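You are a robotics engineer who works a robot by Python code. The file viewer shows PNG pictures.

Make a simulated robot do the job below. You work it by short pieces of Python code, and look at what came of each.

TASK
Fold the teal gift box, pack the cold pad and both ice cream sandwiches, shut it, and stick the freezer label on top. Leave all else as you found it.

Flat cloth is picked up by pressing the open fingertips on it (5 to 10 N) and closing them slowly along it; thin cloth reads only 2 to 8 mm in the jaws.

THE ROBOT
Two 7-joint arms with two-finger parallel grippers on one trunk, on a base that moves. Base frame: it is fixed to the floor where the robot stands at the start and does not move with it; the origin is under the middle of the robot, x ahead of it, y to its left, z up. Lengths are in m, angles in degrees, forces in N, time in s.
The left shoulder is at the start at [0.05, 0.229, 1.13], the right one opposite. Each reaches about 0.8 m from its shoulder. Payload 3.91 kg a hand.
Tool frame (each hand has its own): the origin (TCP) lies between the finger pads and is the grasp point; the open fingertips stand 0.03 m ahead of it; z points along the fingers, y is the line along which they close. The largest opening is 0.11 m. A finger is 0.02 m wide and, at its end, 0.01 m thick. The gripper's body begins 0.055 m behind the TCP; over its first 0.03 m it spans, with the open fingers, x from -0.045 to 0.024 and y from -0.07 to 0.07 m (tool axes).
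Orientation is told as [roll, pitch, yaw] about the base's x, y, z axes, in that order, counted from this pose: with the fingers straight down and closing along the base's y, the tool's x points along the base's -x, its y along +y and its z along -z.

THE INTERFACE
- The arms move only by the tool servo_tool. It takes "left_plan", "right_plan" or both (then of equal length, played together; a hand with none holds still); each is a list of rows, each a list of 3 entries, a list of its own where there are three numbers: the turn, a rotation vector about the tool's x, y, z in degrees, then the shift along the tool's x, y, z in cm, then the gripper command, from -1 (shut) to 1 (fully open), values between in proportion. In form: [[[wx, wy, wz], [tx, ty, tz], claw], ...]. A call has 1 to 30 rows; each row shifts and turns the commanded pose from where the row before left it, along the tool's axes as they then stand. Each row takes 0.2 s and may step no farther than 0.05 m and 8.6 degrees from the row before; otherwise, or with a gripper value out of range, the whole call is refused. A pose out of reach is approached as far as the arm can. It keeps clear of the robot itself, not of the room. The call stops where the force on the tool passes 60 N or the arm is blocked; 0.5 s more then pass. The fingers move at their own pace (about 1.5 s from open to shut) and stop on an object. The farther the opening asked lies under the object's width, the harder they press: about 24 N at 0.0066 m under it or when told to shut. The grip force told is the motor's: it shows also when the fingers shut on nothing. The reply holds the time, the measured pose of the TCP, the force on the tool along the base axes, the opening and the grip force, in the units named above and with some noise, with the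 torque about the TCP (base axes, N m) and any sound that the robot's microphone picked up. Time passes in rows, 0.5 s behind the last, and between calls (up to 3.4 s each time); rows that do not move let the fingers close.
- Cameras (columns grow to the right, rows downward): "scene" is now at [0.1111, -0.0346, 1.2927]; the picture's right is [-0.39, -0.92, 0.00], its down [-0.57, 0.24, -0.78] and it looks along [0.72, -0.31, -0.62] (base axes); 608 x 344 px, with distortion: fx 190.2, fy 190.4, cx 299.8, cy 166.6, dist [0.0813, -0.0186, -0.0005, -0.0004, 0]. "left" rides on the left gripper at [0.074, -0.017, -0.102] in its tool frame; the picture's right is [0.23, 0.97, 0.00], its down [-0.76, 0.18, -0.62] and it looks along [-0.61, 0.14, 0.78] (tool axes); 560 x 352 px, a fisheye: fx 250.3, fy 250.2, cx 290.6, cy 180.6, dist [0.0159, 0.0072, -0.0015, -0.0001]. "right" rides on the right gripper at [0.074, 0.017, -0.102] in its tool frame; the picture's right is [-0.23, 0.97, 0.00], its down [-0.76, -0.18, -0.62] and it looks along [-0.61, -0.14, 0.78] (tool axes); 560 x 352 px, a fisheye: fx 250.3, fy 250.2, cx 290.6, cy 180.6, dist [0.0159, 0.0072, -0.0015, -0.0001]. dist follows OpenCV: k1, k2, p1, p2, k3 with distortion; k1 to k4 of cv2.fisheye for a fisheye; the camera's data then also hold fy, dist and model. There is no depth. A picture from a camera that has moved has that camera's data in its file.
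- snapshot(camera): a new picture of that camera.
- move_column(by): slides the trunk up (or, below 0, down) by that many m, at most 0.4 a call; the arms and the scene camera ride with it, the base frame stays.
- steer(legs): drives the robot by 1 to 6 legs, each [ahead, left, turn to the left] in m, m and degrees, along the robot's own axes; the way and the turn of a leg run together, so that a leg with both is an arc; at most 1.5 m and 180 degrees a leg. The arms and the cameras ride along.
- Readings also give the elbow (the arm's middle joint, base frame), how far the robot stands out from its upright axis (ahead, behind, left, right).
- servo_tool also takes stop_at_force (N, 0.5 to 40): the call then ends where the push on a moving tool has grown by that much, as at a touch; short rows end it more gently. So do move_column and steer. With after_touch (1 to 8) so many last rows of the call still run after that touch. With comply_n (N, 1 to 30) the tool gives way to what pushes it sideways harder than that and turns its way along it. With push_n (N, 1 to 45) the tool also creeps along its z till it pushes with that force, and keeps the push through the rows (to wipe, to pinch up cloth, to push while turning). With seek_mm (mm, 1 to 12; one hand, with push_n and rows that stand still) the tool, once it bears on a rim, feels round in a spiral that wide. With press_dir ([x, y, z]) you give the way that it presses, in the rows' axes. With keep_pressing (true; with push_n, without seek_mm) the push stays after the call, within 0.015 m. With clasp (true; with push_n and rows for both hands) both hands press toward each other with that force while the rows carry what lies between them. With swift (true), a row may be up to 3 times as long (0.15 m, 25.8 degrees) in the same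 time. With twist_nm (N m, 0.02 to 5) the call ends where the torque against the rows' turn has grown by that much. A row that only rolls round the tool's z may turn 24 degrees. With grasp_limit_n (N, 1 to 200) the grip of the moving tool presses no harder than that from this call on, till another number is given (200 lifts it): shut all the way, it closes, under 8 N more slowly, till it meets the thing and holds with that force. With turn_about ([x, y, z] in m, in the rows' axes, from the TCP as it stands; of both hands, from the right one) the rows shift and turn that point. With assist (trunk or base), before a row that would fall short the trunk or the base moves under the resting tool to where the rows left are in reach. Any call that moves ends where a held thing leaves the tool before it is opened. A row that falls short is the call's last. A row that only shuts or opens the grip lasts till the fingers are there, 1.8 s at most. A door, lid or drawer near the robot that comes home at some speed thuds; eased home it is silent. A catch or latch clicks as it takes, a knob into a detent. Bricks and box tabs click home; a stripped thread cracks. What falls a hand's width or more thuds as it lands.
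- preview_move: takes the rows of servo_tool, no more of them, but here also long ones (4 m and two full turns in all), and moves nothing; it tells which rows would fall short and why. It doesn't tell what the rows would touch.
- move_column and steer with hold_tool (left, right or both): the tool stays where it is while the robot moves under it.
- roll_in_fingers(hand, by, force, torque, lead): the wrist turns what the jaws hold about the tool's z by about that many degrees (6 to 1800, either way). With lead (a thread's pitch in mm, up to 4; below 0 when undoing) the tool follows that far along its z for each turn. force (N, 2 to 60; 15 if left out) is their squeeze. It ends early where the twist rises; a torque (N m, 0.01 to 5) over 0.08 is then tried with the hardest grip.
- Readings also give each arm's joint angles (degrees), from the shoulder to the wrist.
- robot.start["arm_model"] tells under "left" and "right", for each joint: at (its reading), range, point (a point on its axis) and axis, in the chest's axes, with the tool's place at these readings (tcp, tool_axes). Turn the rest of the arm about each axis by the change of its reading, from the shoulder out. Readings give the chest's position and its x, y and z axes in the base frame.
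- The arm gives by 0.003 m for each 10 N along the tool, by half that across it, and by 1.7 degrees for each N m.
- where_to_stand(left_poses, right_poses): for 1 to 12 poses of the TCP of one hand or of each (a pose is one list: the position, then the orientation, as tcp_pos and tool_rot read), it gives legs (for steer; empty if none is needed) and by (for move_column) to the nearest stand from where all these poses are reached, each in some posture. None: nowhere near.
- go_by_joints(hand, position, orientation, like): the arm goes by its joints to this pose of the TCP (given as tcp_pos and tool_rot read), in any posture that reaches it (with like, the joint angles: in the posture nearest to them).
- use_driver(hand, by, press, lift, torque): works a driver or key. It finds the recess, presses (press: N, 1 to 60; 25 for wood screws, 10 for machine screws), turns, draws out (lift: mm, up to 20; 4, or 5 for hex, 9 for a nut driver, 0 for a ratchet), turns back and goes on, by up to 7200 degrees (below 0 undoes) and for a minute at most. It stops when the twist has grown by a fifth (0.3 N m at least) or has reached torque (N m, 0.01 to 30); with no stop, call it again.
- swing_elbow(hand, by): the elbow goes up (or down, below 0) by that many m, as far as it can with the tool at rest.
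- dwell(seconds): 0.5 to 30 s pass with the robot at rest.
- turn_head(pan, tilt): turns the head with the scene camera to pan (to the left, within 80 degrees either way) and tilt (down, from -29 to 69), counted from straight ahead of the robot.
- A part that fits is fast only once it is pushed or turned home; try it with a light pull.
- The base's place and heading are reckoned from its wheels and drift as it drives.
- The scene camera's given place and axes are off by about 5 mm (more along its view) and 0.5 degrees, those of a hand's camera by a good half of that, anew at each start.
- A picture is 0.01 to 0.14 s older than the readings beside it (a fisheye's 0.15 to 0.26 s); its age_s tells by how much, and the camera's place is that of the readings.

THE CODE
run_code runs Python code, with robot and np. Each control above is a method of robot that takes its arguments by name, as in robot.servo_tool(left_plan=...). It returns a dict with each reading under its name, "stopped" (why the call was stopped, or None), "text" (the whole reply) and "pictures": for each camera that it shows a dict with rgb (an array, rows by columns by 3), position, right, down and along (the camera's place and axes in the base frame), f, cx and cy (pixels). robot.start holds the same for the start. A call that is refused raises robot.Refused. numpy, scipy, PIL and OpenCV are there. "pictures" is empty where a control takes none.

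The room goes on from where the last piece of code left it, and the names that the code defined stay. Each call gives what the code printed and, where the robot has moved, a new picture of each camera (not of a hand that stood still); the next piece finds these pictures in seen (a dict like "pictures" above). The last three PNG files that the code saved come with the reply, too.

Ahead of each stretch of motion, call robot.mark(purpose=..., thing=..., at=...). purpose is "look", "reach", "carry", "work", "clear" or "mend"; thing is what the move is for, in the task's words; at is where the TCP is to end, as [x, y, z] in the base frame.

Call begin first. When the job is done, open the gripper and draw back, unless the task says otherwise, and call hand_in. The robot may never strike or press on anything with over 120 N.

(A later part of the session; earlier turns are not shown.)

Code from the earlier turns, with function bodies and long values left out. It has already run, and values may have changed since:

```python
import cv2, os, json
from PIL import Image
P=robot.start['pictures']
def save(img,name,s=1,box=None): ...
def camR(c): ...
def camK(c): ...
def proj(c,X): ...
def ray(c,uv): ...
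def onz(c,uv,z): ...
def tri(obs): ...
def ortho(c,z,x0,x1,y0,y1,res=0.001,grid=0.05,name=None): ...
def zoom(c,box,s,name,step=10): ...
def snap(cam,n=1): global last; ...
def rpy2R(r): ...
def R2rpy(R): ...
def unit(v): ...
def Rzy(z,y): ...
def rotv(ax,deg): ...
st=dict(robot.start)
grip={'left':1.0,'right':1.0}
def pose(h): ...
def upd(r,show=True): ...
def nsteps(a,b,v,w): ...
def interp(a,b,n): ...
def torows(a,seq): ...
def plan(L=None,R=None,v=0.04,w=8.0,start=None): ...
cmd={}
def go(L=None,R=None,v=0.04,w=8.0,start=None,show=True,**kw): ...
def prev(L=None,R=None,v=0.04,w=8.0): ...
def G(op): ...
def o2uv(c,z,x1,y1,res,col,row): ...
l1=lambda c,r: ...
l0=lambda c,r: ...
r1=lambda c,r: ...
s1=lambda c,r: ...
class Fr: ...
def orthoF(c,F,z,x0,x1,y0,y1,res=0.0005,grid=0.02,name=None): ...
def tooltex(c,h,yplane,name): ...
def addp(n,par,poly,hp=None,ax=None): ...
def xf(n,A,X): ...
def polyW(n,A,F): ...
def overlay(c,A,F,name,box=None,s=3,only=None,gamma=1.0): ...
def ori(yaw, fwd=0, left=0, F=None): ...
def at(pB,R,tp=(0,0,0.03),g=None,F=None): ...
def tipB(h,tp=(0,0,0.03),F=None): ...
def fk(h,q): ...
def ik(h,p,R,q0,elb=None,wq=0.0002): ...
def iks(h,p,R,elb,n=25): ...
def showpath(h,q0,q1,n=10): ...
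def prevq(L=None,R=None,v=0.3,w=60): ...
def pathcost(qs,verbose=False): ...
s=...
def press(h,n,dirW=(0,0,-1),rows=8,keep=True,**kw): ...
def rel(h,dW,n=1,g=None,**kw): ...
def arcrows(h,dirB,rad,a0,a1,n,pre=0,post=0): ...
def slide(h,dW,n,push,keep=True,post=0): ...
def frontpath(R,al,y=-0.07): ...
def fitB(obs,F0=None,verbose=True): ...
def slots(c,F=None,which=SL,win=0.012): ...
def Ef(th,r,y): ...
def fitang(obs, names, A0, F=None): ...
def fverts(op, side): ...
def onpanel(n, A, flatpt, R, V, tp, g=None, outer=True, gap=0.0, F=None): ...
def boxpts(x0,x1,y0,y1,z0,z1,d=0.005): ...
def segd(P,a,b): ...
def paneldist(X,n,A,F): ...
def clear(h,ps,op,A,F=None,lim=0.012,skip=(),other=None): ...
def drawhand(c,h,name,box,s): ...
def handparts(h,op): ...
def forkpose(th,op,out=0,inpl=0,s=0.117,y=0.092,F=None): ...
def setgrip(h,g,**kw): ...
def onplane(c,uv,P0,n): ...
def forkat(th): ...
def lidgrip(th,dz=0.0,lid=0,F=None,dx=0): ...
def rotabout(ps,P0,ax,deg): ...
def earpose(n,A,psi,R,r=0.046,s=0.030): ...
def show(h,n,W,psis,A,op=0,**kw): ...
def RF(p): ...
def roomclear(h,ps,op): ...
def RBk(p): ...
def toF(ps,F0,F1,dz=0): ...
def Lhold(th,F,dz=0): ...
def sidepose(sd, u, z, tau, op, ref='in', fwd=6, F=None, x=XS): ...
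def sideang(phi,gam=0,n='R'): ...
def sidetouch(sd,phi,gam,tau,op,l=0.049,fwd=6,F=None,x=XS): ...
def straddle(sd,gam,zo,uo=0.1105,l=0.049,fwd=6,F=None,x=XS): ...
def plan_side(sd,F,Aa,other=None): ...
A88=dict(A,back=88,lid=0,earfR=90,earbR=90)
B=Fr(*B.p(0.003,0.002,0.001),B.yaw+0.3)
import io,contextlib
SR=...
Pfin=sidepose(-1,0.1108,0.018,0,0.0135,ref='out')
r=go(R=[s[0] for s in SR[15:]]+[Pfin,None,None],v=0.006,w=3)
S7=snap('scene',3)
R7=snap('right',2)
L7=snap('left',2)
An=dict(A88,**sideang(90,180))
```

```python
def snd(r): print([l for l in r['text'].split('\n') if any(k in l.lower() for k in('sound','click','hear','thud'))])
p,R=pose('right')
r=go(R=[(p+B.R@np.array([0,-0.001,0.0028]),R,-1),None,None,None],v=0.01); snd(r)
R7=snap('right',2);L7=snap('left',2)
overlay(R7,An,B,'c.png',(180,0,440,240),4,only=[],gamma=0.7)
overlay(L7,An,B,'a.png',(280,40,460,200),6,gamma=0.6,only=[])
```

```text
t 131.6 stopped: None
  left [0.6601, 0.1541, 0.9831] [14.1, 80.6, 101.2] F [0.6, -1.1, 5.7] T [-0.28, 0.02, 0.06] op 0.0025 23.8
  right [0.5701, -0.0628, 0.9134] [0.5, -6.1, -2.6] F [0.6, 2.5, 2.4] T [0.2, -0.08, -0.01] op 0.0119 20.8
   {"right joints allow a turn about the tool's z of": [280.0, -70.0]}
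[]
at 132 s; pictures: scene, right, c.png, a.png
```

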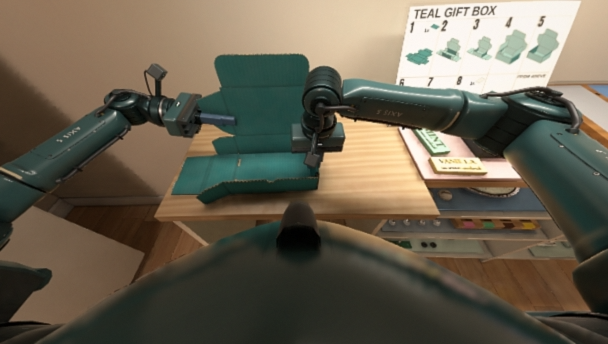

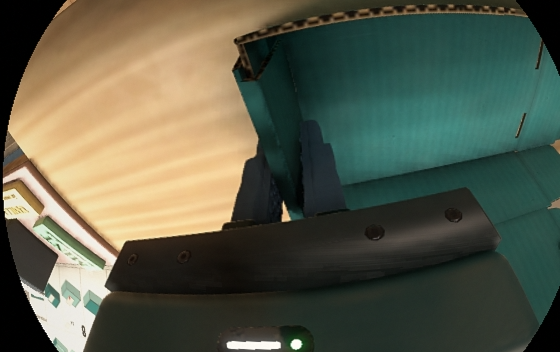

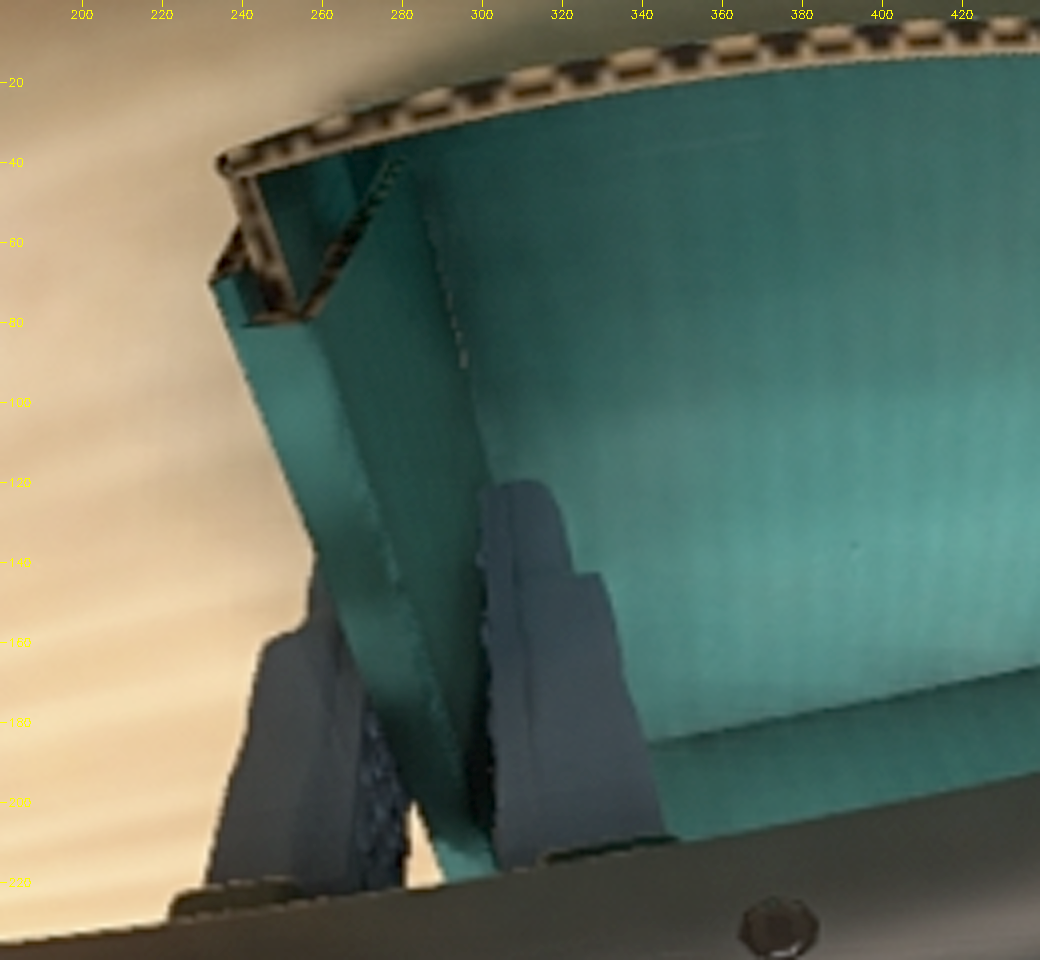

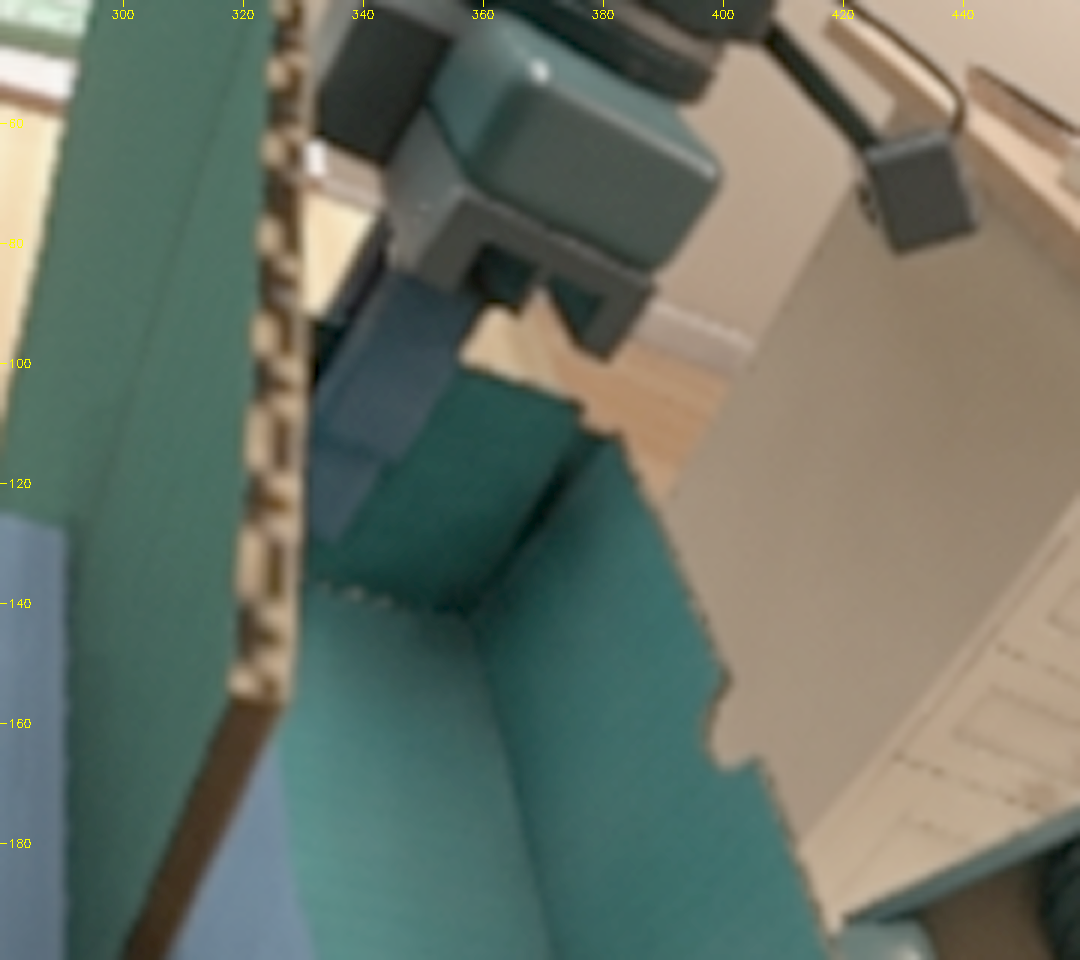

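```python
robot.mark(purpose='work',thing='teal gift box, press the right side wall down',at=(pose('right')[0]-[0,0,0.003]).round(3).tolist())
r=press('right',26,rows=9,keep=True); snd(r); print(tipB('right'))
R7=snap('right',2);L7=snap('left',2)
overlay(R7,An,B,'c.png',(180,0,440,240),4,only=[],gamma=0.7)
overlay(L7,An,B,'a.png',(280,40,460,200),6,gamma=0.6,only=[])
```

```text
t 133.7 stopped: None
  left [0.6596, 0.1541, 0.9831] [12.5, 80.6, 99.5] F [1.9, -1.2, 7.0] T [-0.26, -0.07, 0.08] op 0.0025 24.1
  right [0.5699, -0.0631, 0.9137] [0.0, -6.5, -2.5] F [-1.5, -2.1, 25.3] T [-0.21, 0.11, 0.07] op 0.0084 24.4
   {"right joints allow a turn about the tool's z of": [280.0, -70.0]}
[]
[-0.0036 -0.1061  0.0209]
at 134 s; pictures: scene, right, c.png, a.png
```

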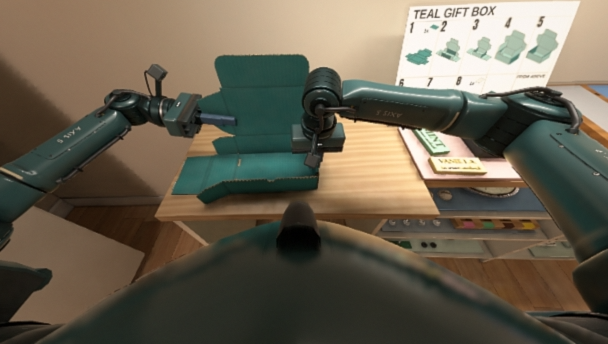

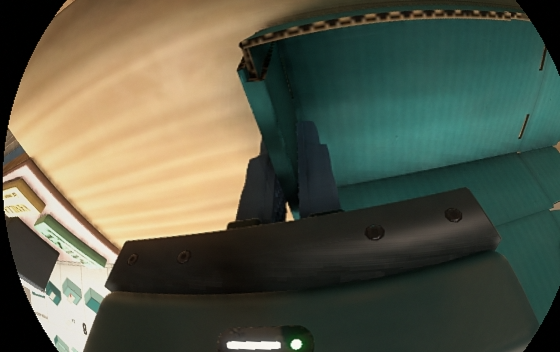

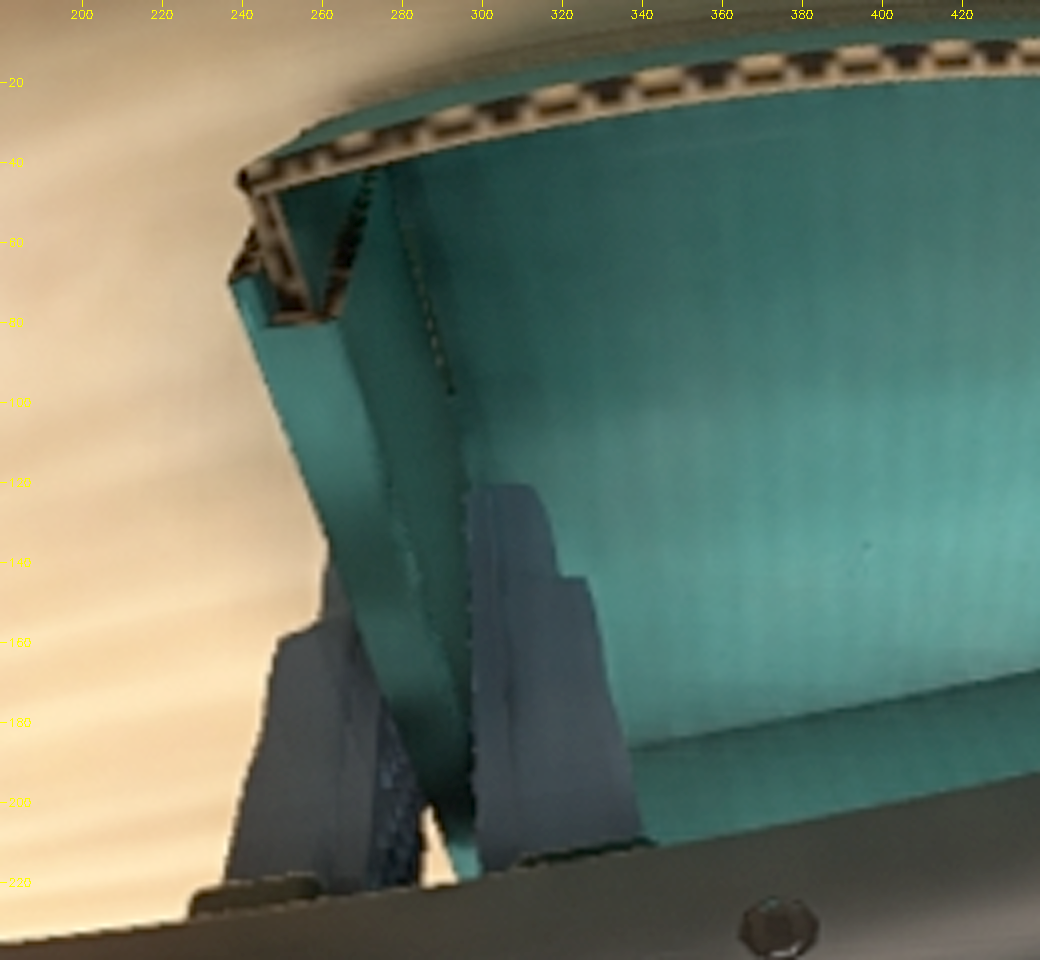

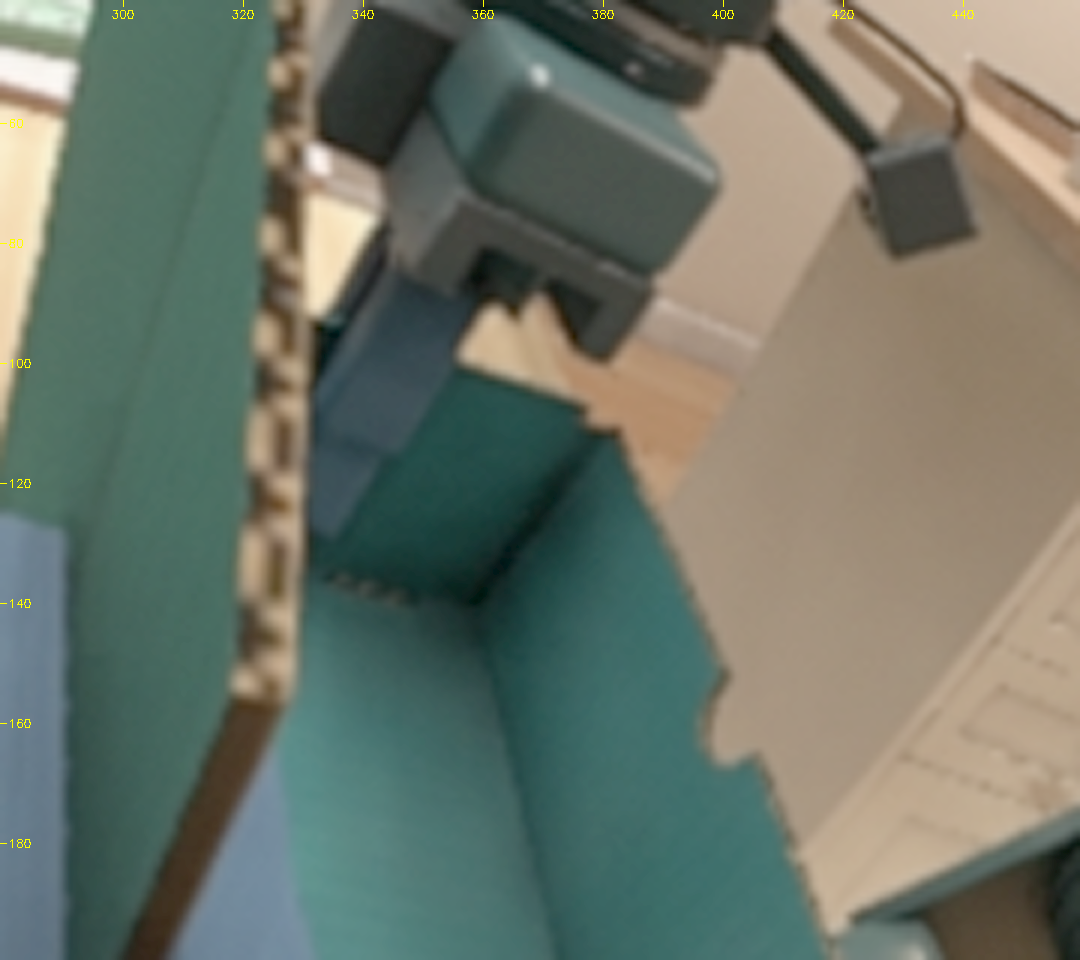

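```python
R7=snap('right',8);L7=snap('left',8);S7=snap('scene',4)
def gz(c,box,s,name,g=0.55,step=10):
    c=dict(c); c['rgb']=(255*(c['rgb']/255.)**g).astype(np.uint8); zoom(c,box,s,name,step)
gz(R7,(225,20,325,130),10,'a.png')
gz(L7,(315,90,400,155),14,'b.png')
overlay(S7,An,B,'c.png',(180,80,400,210),6,gamma=0.7,only=['base','back','front'])
```

```text
at 134 s; pictures: a.png, b.png, c.png
```

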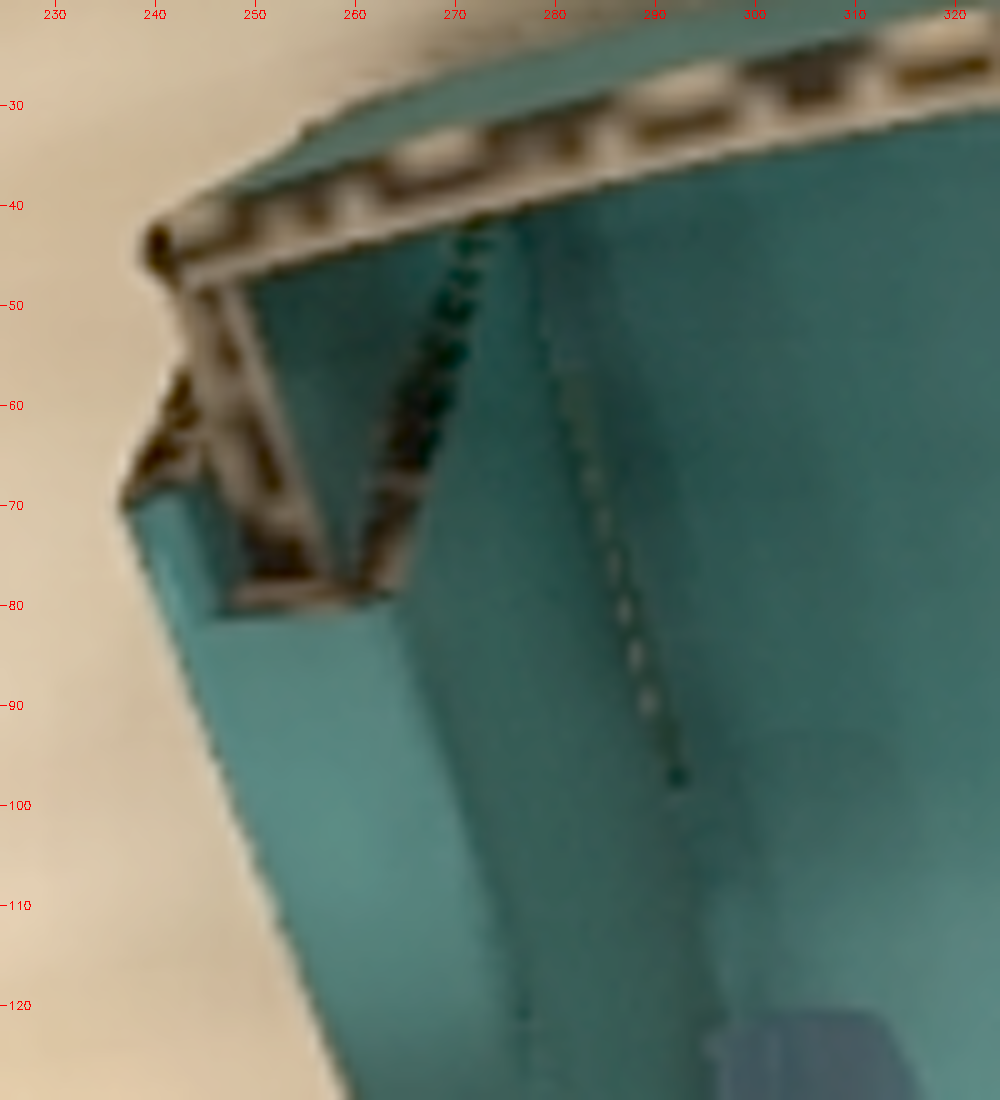

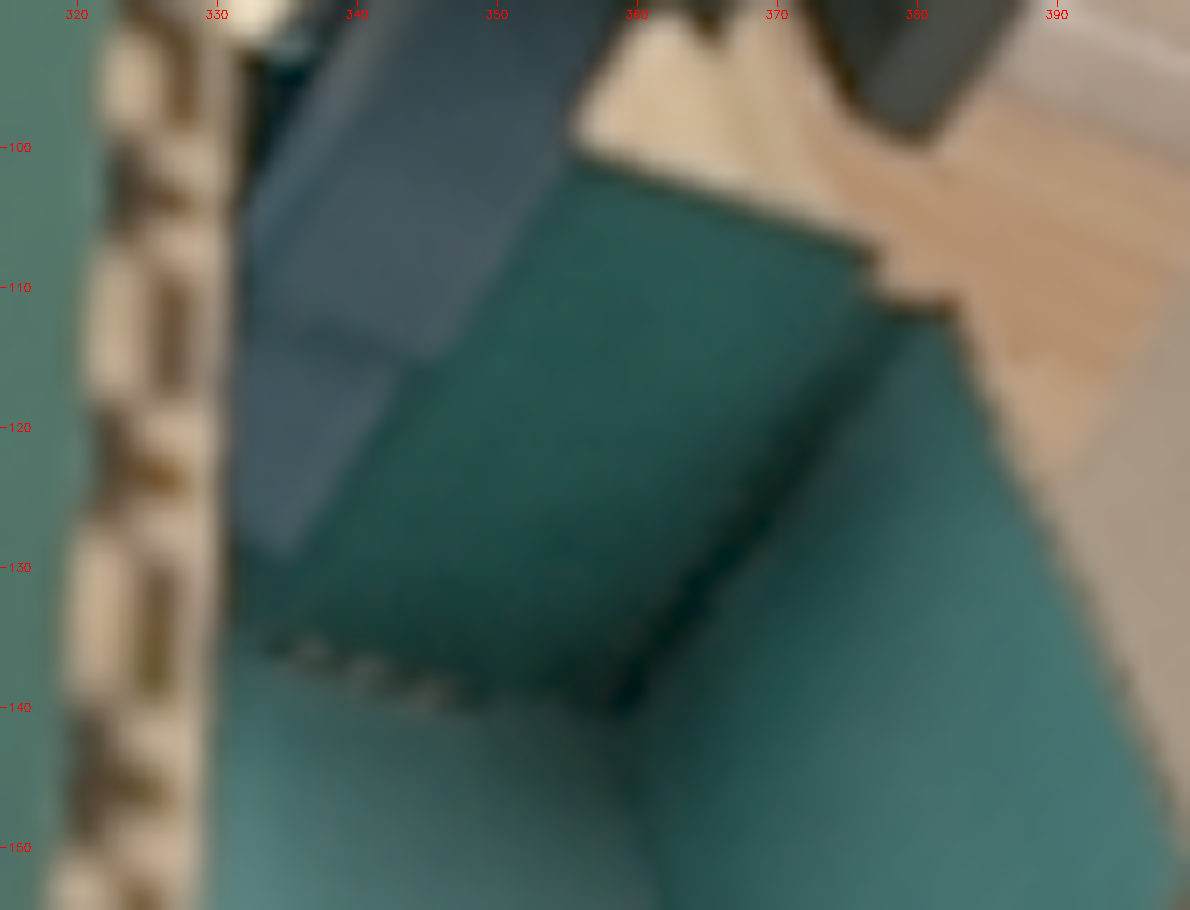

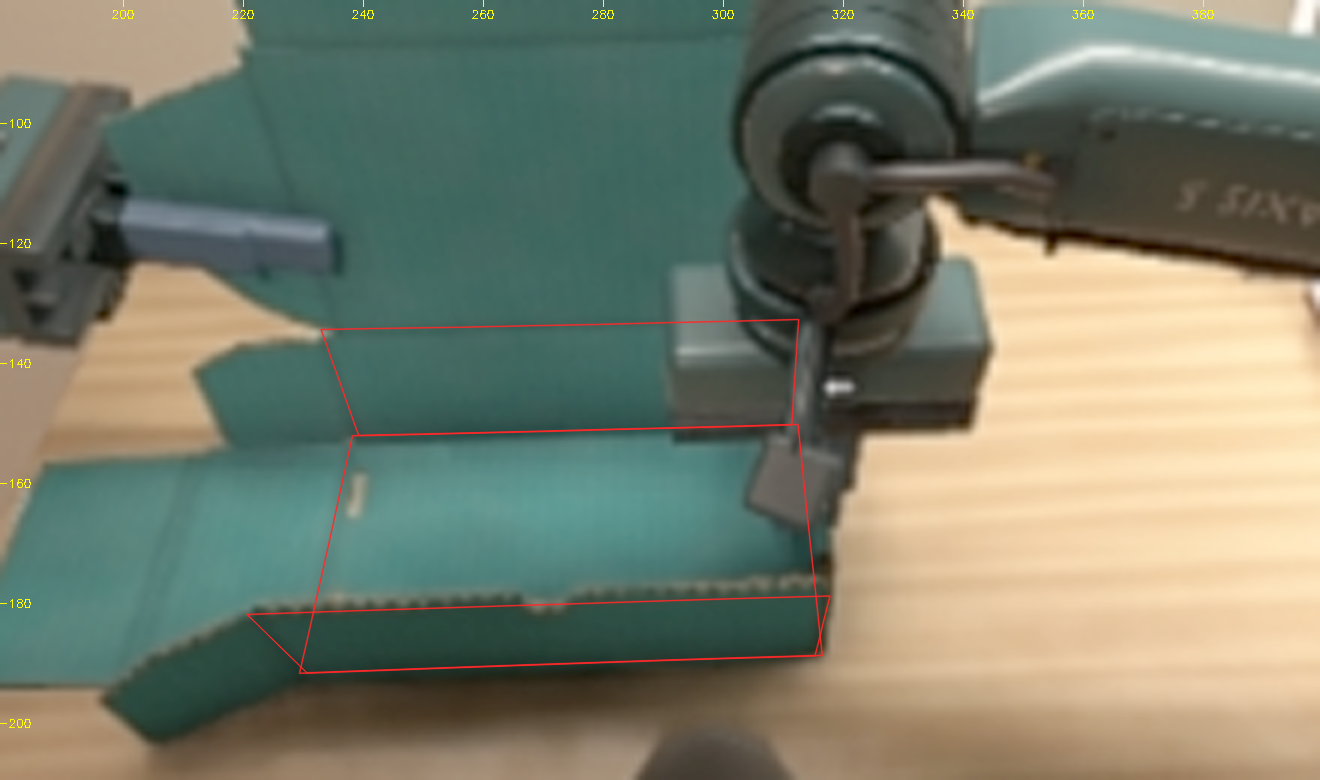

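```python
p,R=pose('right'); ax=R.T@B.R[:,0]; dn=R.T@np.array([0,0,-1.])
piv=R.T@(B.p(-0.004,-0.108,0.05)-p)
rows=[[(ax*-1.5).tolist(),[0,0,0],-1]]*3+[[[0,0,0],[0,0,0],-1]]*7
print(ax,piv, (rotv(B.R[:,0],-4.5)@R)[:,2])
robot.mark(purpose='work',thing='teal gift box, press the right side wall down',at=(p-[0,0,0.005]).round(3).tolist())
r=upd(robot.servo_tool(right_plan=rows,push_n=30,press_dir=dn.tolist(),grasp_limit_n=14,turn_about=piv.tolist())); snd(r); print(tipB('right'))
R7=snap('right',4);L7=snap('left',4)
gz(R7,(225,20,325,130),10,'a.png')
gz(L7,(315,90,400,155),14,'b.png')
```

```text
[-0.9936 -0.0005  0.1132] [-0.0029 -0.0019  0.001 ] [ 0.1097 -0.0828 -0.9905]
t 136.1 stopped: None
  left [0.6596, 0.1542, 0.9831] [12.4, 80.7, 99.5] F [0.5, 0.0, 8.6] T [-0.23, 0.0, 0.05] op 0.0025 23.6
  right [0.5703, -0.0636, 0.8943] [-2.5, -6.3, -2.0] F [-1.3, -3.5, 29.8] T [1.02, 0.15, 0.02] op 0.0106 13.8
   {"right joints allow a turn about the tool's z of": [280.0, -70.0]}
[]
[-0.0033 -0.1078  0.0015]
at 136 s; pictures: scene, right, a.png, b.png
```

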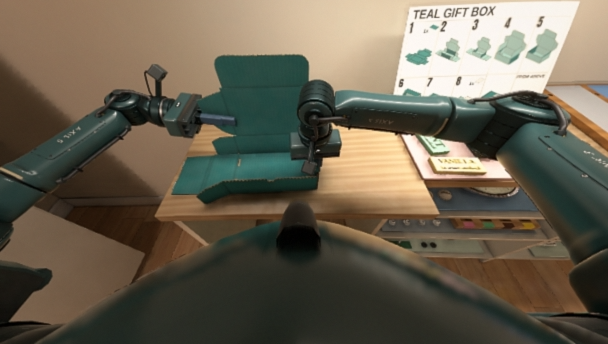

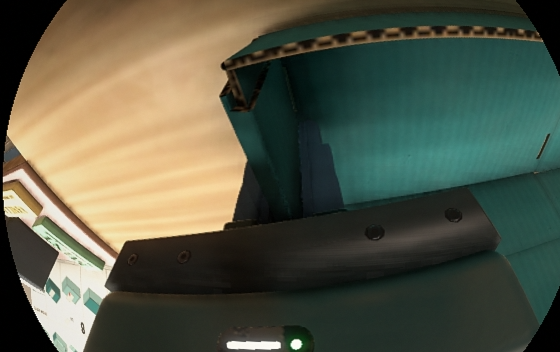

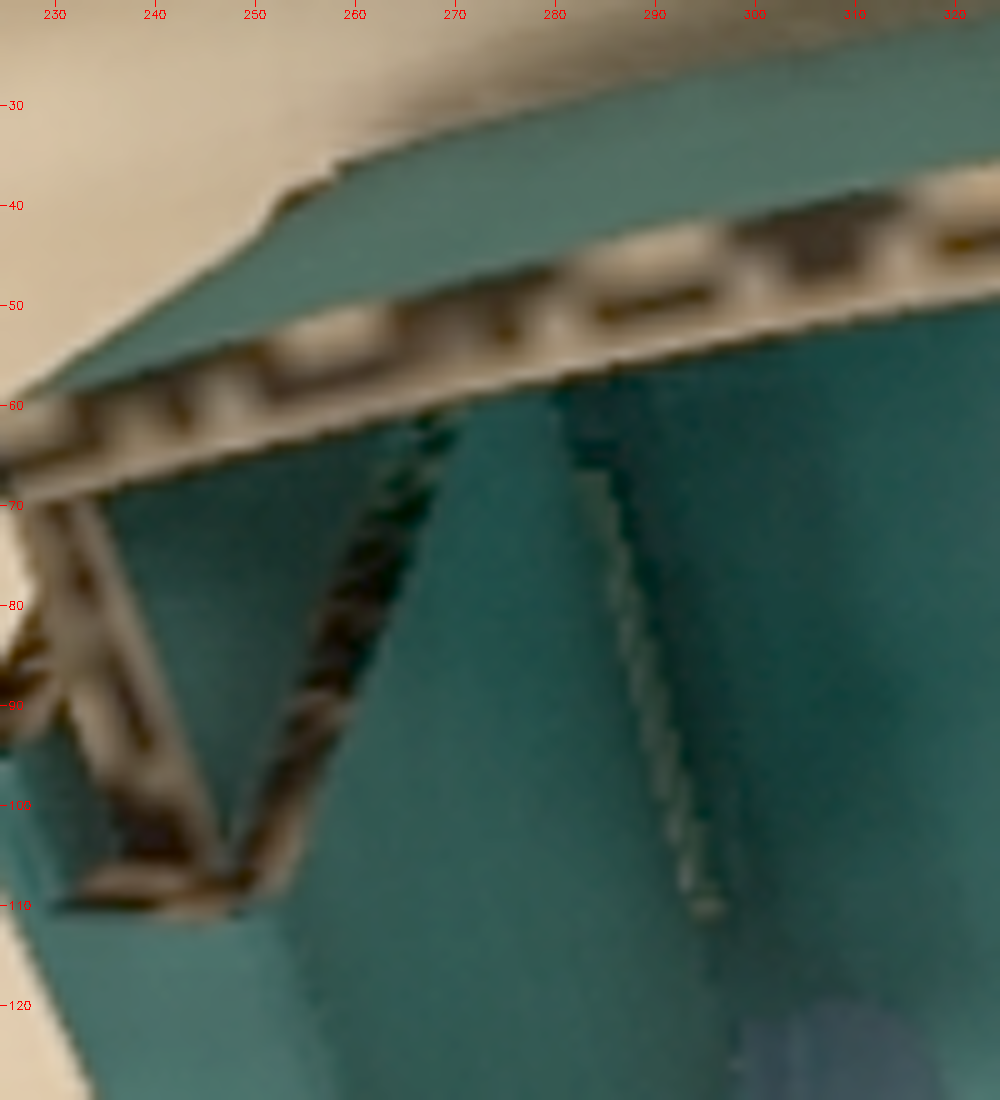

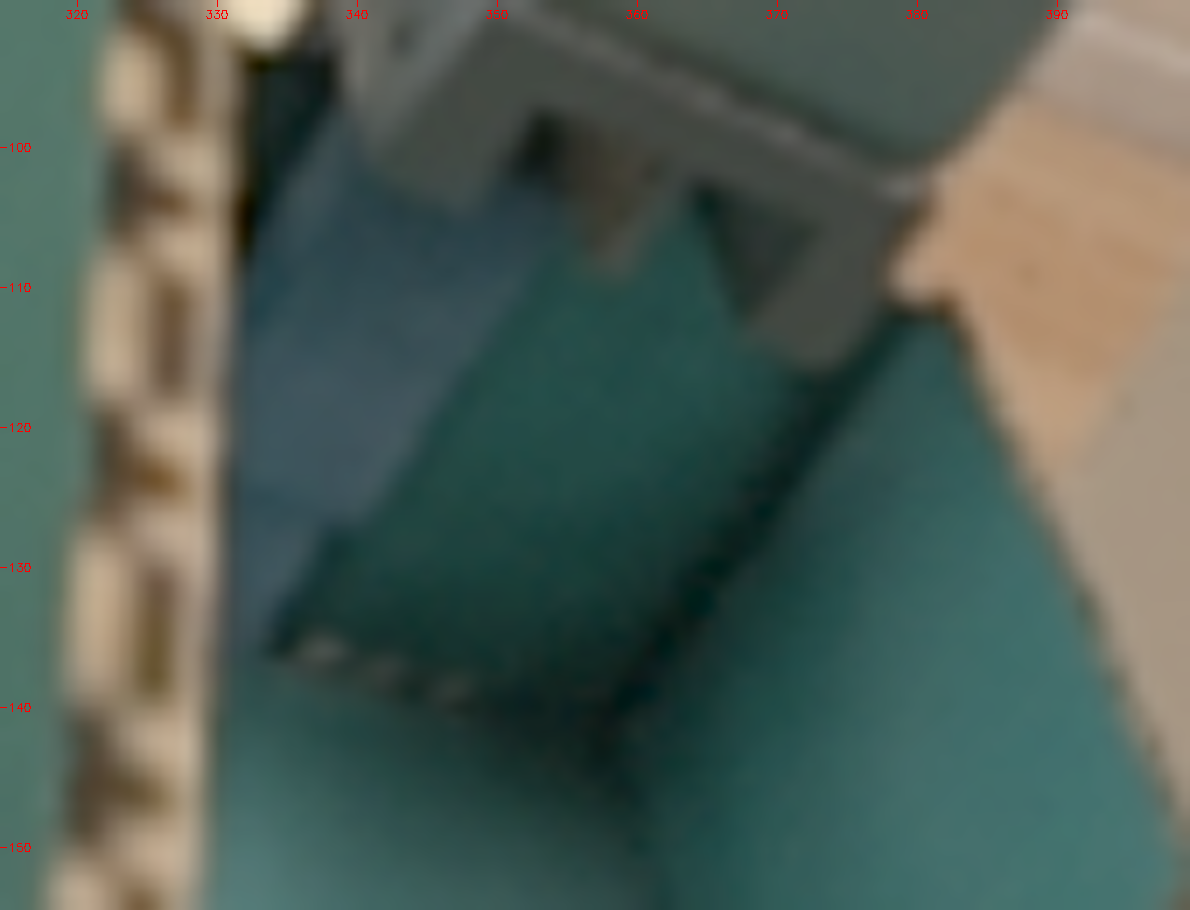

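```python
import inspect
cS=snap('scene',4); cL=snap('left',4); cR=snap('right',4)
print(type(cS), cS.keys())
save(cS['rgb'],'a.png',2); save(cL['rgb'],'b.png',2); save(cR['rgb'],'c.png',2)
print(pose('left'),pose('right'), cmd, grip)
import dis
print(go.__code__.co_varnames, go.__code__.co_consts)
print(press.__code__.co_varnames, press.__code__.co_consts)
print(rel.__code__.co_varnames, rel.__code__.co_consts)
```

```text
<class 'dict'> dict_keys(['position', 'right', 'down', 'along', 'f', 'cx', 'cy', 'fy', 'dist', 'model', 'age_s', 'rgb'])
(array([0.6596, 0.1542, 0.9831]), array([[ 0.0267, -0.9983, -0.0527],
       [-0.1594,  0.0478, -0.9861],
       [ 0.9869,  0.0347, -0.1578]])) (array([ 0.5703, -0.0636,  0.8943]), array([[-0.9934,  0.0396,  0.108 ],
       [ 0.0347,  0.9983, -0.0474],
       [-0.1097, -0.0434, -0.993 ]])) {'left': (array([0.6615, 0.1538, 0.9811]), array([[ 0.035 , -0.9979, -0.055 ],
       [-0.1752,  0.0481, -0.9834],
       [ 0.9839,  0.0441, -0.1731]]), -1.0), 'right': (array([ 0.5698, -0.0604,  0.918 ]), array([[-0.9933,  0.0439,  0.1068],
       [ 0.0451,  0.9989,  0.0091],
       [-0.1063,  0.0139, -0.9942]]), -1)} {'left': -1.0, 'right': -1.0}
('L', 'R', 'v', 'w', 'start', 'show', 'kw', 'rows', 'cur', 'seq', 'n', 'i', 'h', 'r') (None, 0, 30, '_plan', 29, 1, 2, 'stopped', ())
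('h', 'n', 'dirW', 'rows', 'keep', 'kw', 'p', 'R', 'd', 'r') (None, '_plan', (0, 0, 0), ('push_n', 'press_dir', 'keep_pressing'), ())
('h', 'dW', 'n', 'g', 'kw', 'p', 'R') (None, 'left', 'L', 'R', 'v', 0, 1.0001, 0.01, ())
at 136 s; pictures: a.png, b.png, c.png
```

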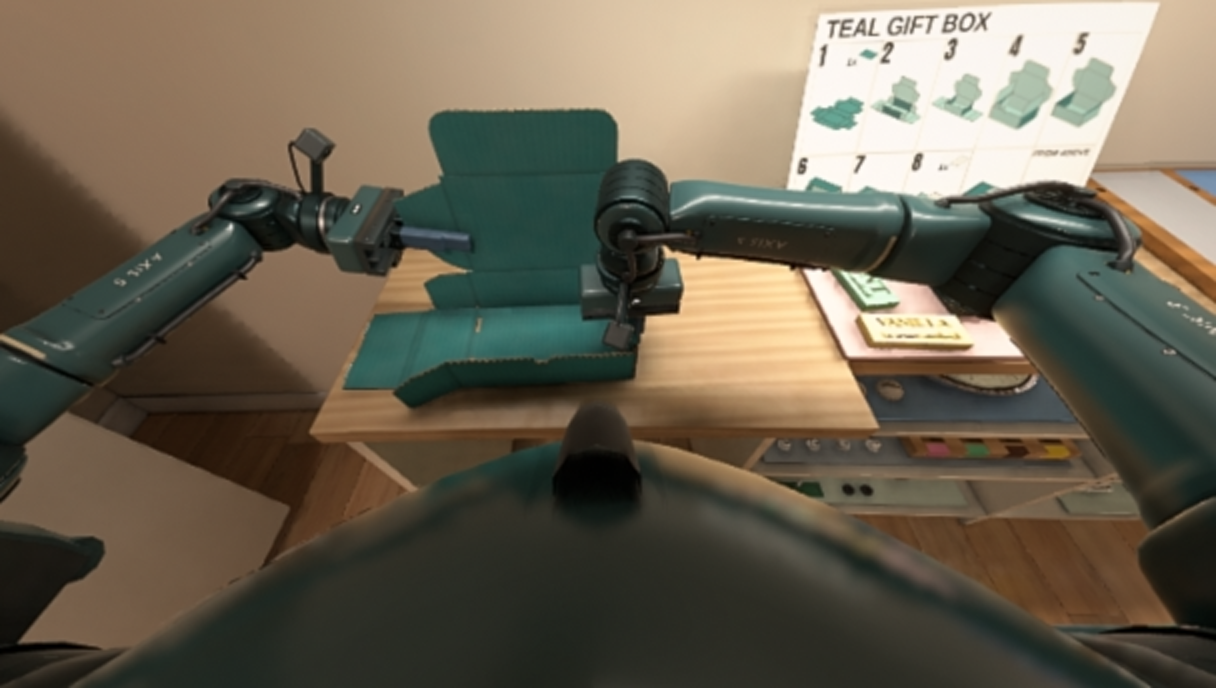

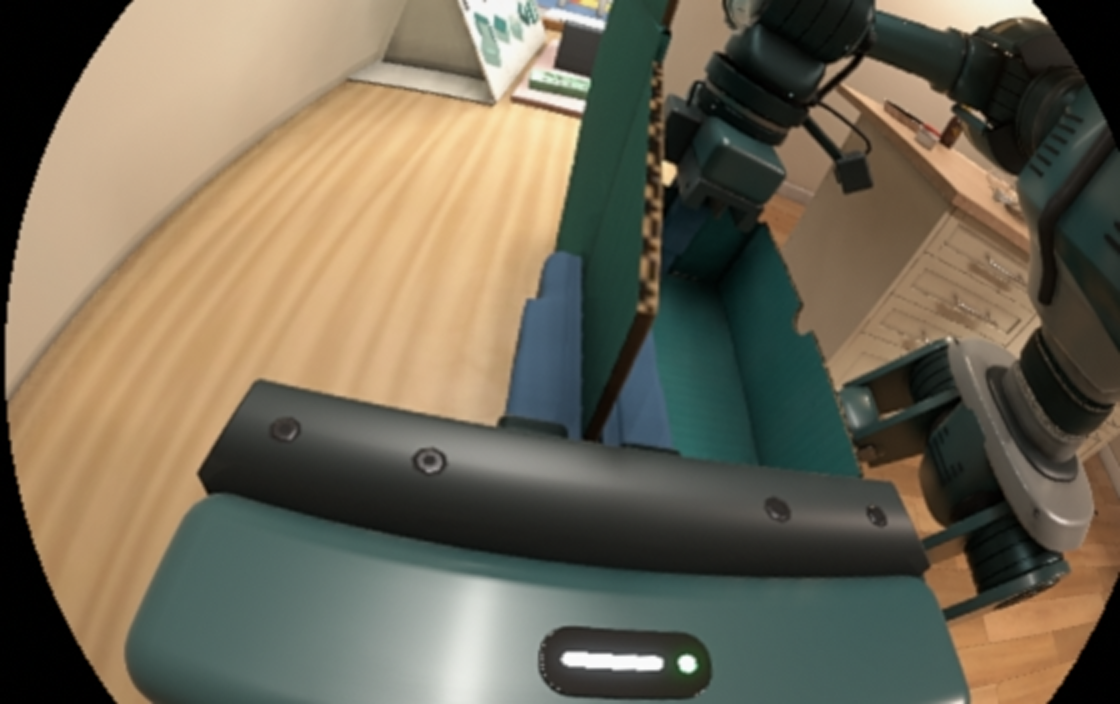

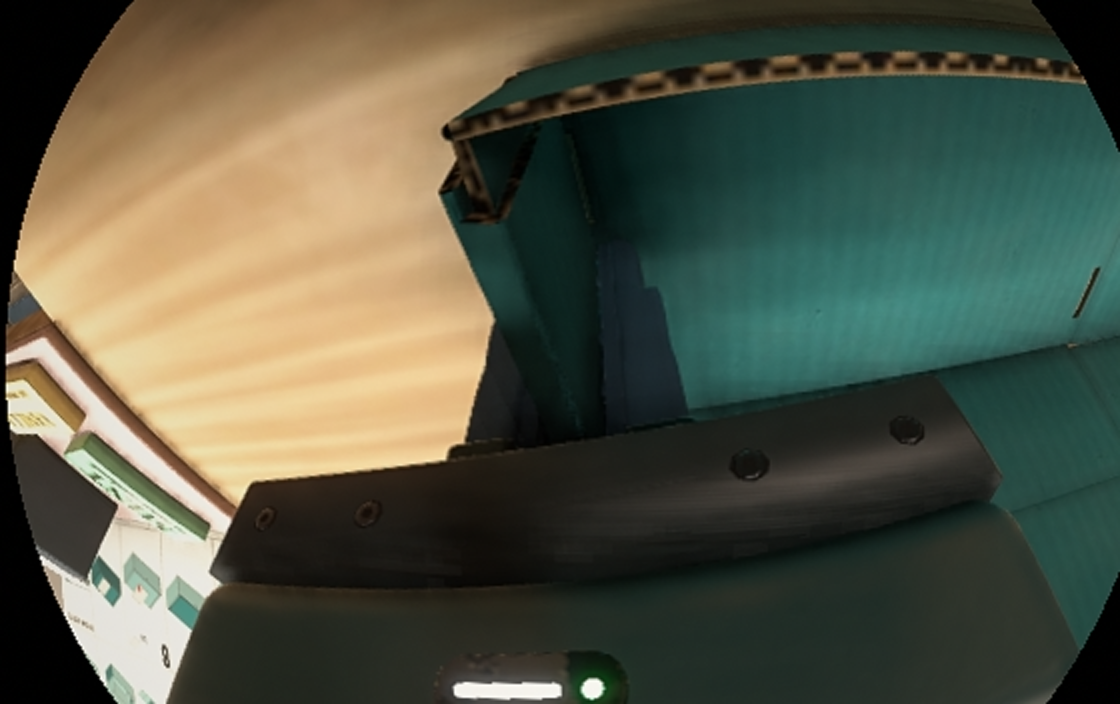

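```python
gz(cR,(200,40,340,200),6,'a.png',g=0.5)
gz(cL,(310,80,430,200),7,'b.png',g=0.5)
for k in st:
    if k not in ('pictures','text','arm_model'): print(k, st[k])
import io,contextlib
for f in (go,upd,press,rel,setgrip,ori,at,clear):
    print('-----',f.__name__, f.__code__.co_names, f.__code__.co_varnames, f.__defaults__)
```

```text
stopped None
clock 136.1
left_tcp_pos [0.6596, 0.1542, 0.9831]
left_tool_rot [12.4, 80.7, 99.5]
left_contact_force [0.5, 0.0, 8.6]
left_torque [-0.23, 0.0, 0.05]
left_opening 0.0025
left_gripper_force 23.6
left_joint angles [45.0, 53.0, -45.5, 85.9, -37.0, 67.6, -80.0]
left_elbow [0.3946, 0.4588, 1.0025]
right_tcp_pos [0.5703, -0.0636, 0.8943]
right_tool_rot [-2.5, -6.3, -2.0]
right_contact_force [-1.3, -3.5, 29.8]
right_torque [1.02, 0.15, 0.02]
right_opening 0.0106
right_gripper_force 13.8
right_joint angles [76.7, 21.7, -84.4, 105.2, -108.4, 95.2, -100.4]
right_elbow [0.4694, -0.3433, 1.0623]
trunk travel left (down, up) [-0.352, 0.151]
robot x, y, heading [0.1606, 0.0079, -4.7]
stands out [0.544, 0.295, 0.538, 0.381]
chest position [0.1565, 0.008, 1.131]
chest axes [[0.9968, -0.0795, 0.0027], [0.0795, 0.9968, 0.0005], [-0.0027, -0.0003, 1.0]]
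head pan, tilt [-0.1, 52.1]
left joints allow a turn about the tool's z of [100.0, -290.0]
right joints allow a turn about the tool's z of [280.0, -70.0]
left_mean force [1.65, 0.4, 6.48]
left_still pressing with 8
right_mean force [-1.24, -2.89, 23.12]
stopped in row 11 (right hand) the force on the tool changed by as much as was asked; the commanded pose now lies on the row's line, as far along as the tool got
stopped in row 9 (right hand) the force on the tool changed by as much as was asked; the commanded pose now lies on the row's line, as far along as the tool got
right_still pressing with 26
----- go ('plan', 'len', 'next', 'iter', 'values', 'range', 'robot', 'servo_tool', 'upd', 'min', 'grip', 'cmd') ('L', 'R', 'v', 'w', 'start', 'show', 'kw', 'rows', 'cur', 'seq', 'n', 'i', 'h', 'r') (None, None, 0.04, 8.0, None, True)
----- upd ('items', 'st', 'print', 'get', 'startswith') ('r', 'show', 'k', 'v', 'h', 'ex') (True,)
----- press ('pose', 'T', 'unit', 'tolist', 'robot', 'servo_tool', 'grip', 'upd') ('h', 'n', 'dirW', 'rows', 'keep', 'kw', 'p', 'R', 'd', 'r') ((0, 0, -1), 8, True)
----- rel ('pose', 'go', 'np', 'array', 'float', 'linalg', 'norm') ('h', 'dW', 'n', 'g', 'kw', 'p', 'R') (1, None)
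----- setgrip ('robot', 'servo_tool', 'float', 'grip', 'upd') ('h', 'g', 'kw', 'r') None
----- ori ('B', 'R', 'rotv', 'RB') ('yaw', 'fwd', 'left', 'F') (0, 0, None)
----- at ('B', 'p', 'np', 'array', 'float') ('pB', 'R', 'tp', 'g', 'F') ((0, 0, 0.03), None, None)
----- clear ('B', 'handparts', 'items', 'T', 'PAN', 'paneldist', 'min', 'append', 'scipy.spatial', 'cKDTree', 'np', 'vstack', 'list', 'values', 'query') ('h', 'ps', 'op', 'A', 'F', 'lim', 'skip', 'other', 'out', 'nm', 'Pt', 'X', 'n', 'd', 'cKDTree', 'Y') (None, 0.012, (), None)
at 136 s; pictures: a.png, b.png
```

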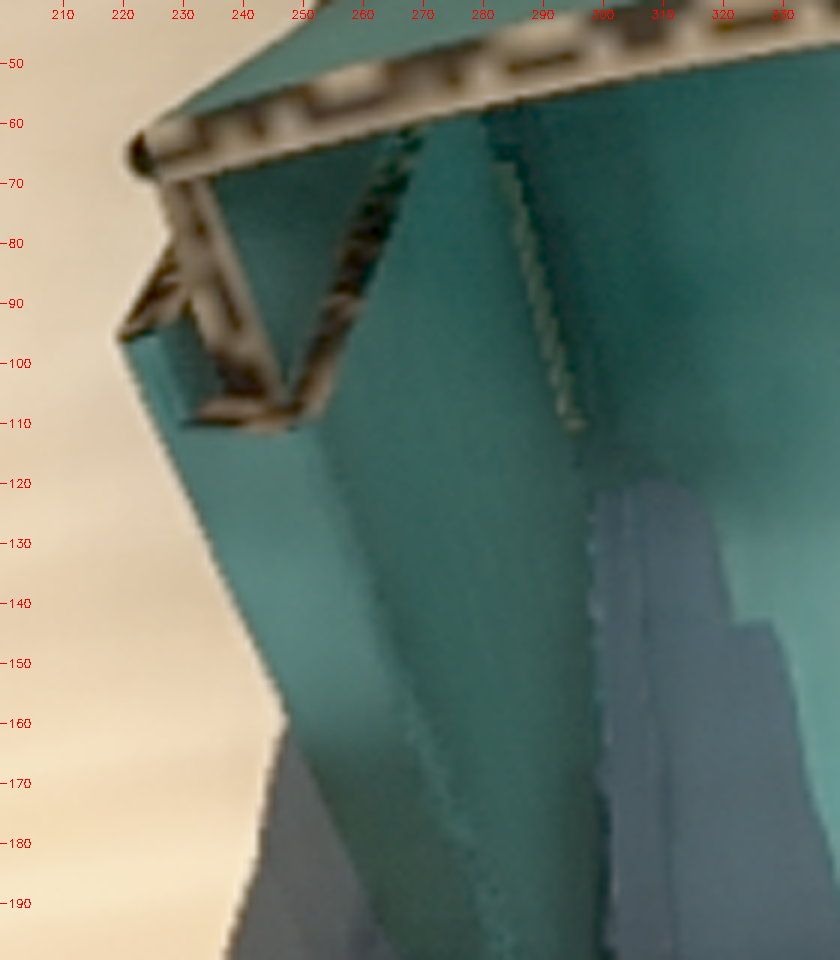

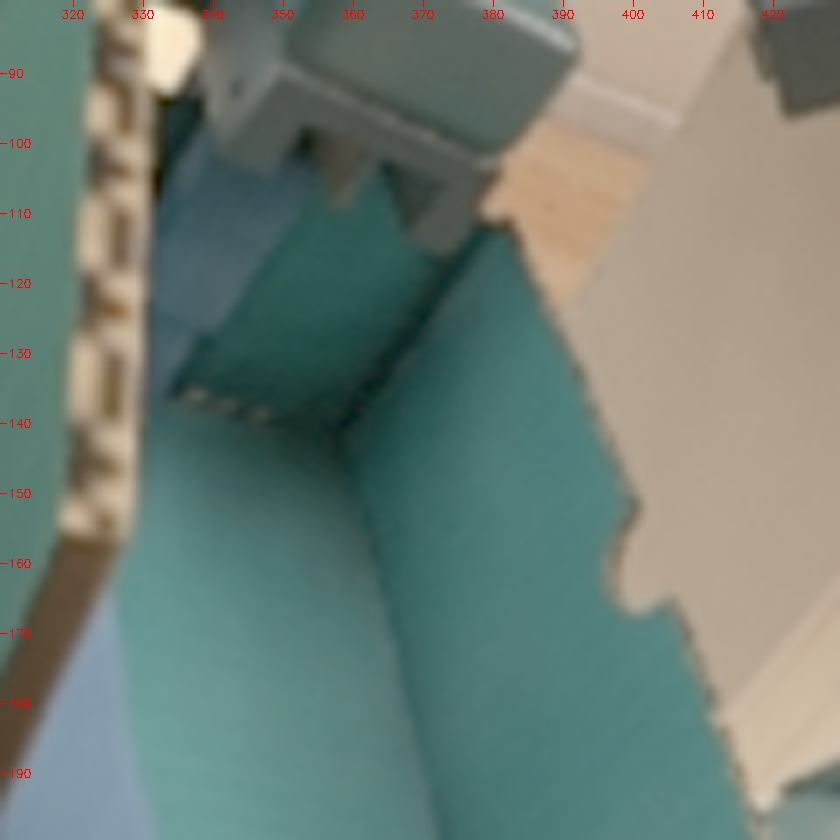

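```python
hp=handparts('right',0.012)
for k,v in hp.items(): print(k, v.min(0).round(3), v.max(0).round(3), len(v))
p,R=pose('right')
# rail lower edge in right camera -> tool frame
for uv in [(280,219),(330,210),(380,201),(200,233)]:
    d=ray(cR,uv)
    if isinstance(d,tuple): d=d[1]
    o=R.T@(np.array(cR['position'])-p); dt=R.T@d
    for z in (-0.055,-0.06):
        t=(z-o[2])/dt[2]; print(uv,z,(o+t*dt).round(4))
print(G(0.014), B.inv(p+R@[0,0,0.03]))
for fwd in (20,35):
    R2=ori(0,fwd,0); print(fwd,R2rpy(R2), B.R.T@R2[:,2])
print(R2rpy(ori(0,6,-2.5)),R2rpy(ori(0,6,2.5)))
# overlay of right-hand box on the left camera picture
from PIL import Image, ImageDraw
import cv2
box=(310,40,430,160); s=8
im=(255*(np.asarray(cL['rgb'])/255.)**0.55).astype(np.uint8)[box[1]:box[3],box[0]:box[2]]
im=cv2.resize(im,None,fx=s,fy=s,interpolation=cv2.INTER_CUBIC)
def P(Xt):
    uv=np.array(proj(cL,p+R@np.array(Xt))).reshape(2); return (int((uv[0]-box[0]+0.5)*s),int((uv[1]-box[1]+0.5)*s))
for y,col in ((0.07,(255,0,0)),(0.0,(255,255,0))):
    Q=[(0.024,y,-0.055),(-0.024,y,-0.055),(-0.045,y,-0.055),(-0.045,y,-0.085),(0.024,y,-0.085)]
    for i in range(5): cv2.line(im,P(Q[i]),P(Q[(i+1)%5]),col,1); cv2.circle(im,P(Q[i]),3,col,-1)
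Image.fromarray(im).save('a.png')
```

```text
f- [-0.014 -0.021 -0.055] [ 0.014 -0.006  0.03 ] 406
f+ [-0.014  0.006 -0.055] [0.014 0.021 0.03 ] 406
body [-0.045 -0.058 -0.11 ] [ 0.023  0.058 -0.055] 1420
wrist [-0.047 -0.048 -0.238] [ 0.048  0.048 -0.111] 1100
cam [ 0.04   0.003 -0.14 ] [ 0.102  0.035 -0.093] 124
Traceback (most recent call last):
  File "code77", line 8, in <module>
    o=R.T@(np.array(cR['position'])-p); dt=R.T@d
                                           ~~~^~
ValueError: matmul: Input operand 1 has a mismatch in its core dimension 0, with gufunc signature (n?,k),(k,m?)->(n?,m?) (size 1 is different from 3)
at 136 s; pictures: none, as the robot has not moved
```

```python
for uv in [(280,219),(330,210),(380,201),(200,233)]:
    d=np.array(ray(cR,uv)).reshape(3)
    o=R.T@(np.array(cR['position'])-p); dt=R.T@d
    for z in (-0.055,-0.06):
        t=(z-o[2])/dt[2]; print(uv,z,(o+t*dt).round(4))
print(G(0.014), B.inv(p+R@[0,0,0.03]))
for fwd in (20,35):
    R2=ori(0,fwd,0); print(fwd,R2rpy(R2), B.R.T@R2[:,2])
print(R2rpy(ori(0,6,-2.5)),R2rpy(ori(0,6,2.5)))
from PIL import Image, ImageDraw
import cv2
box=(310,40,430,160); s=8
im=(255*(np.asarray(cL['rgb'])/255.)**0.55).astype(np.uint8)[box[1]:box[3],box[0]:box[2]]
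im=cv2.resize(im,None,fx=s,fy=s,interpolation=cv2.INTER_CUBIC)
def P(Xt):
    uv=np.array(proj(cL,p+R@np.array(Xt))).reshape(2); return (int((uv[0]-box[0]+0.5)*s),int((uv[1]-box[1]+0.5)*s))
for y,col in ((0.055,(255,0,0)),(0.0,(255,255,0))):
    Q=[(0.024,y,-0.055),(-0.024,y,-0.055),(-0.045,y,-0.055),(-0.045,y,-0.085),(0.024,y,-0.085)]
    for i in range(5): cv2.line(im,P(Q[i]),P(Q[(i+1)%5]),col,1); cv2.circle(im,P(Q[i]),3,col,-1)
Image.fromarray(im).save('a.png')
gz(cS,(150,70,250,150),10,'b.png',g=0.6)
```

```text
(280, 219) -0.055 [ 0.0259  0.0029 -0.055 ]
(280, 219) -0.06 [ 0.0311  0.0044 -0.06  ]
(330, 210) -0.055 [ 0.0262  0.0167 -0.055 ]
(330, 210) -0.06 [ 0.0313  0.0168 -0.06  ]
(380, 201) -0.055 [ 0.0261  0.0304 -0.055 ]
(380, 201) -0.06 [ 0.0313  0.029  -0.06  ]
(200, 233) -0.055 [ 0.0246 -0.023  -0.055 ]
(200, 233) -0.06 [ 0.03   -0.0187 -0.06  ]
-0.7454545454545454 [-0.0033 -0.1078  0.0015]
20 [ -0.     -20.      -2.5297] [ 0.342  -0.     -0.9397]
35 [  0.     -35.      -2.5297] [ 0.5736 -0.     -0.8192]
[-2.5    -6.     -2.5297] [ 2.5    -6.     -2.5297]
at 136 s; pictures: a.png, b.png
```

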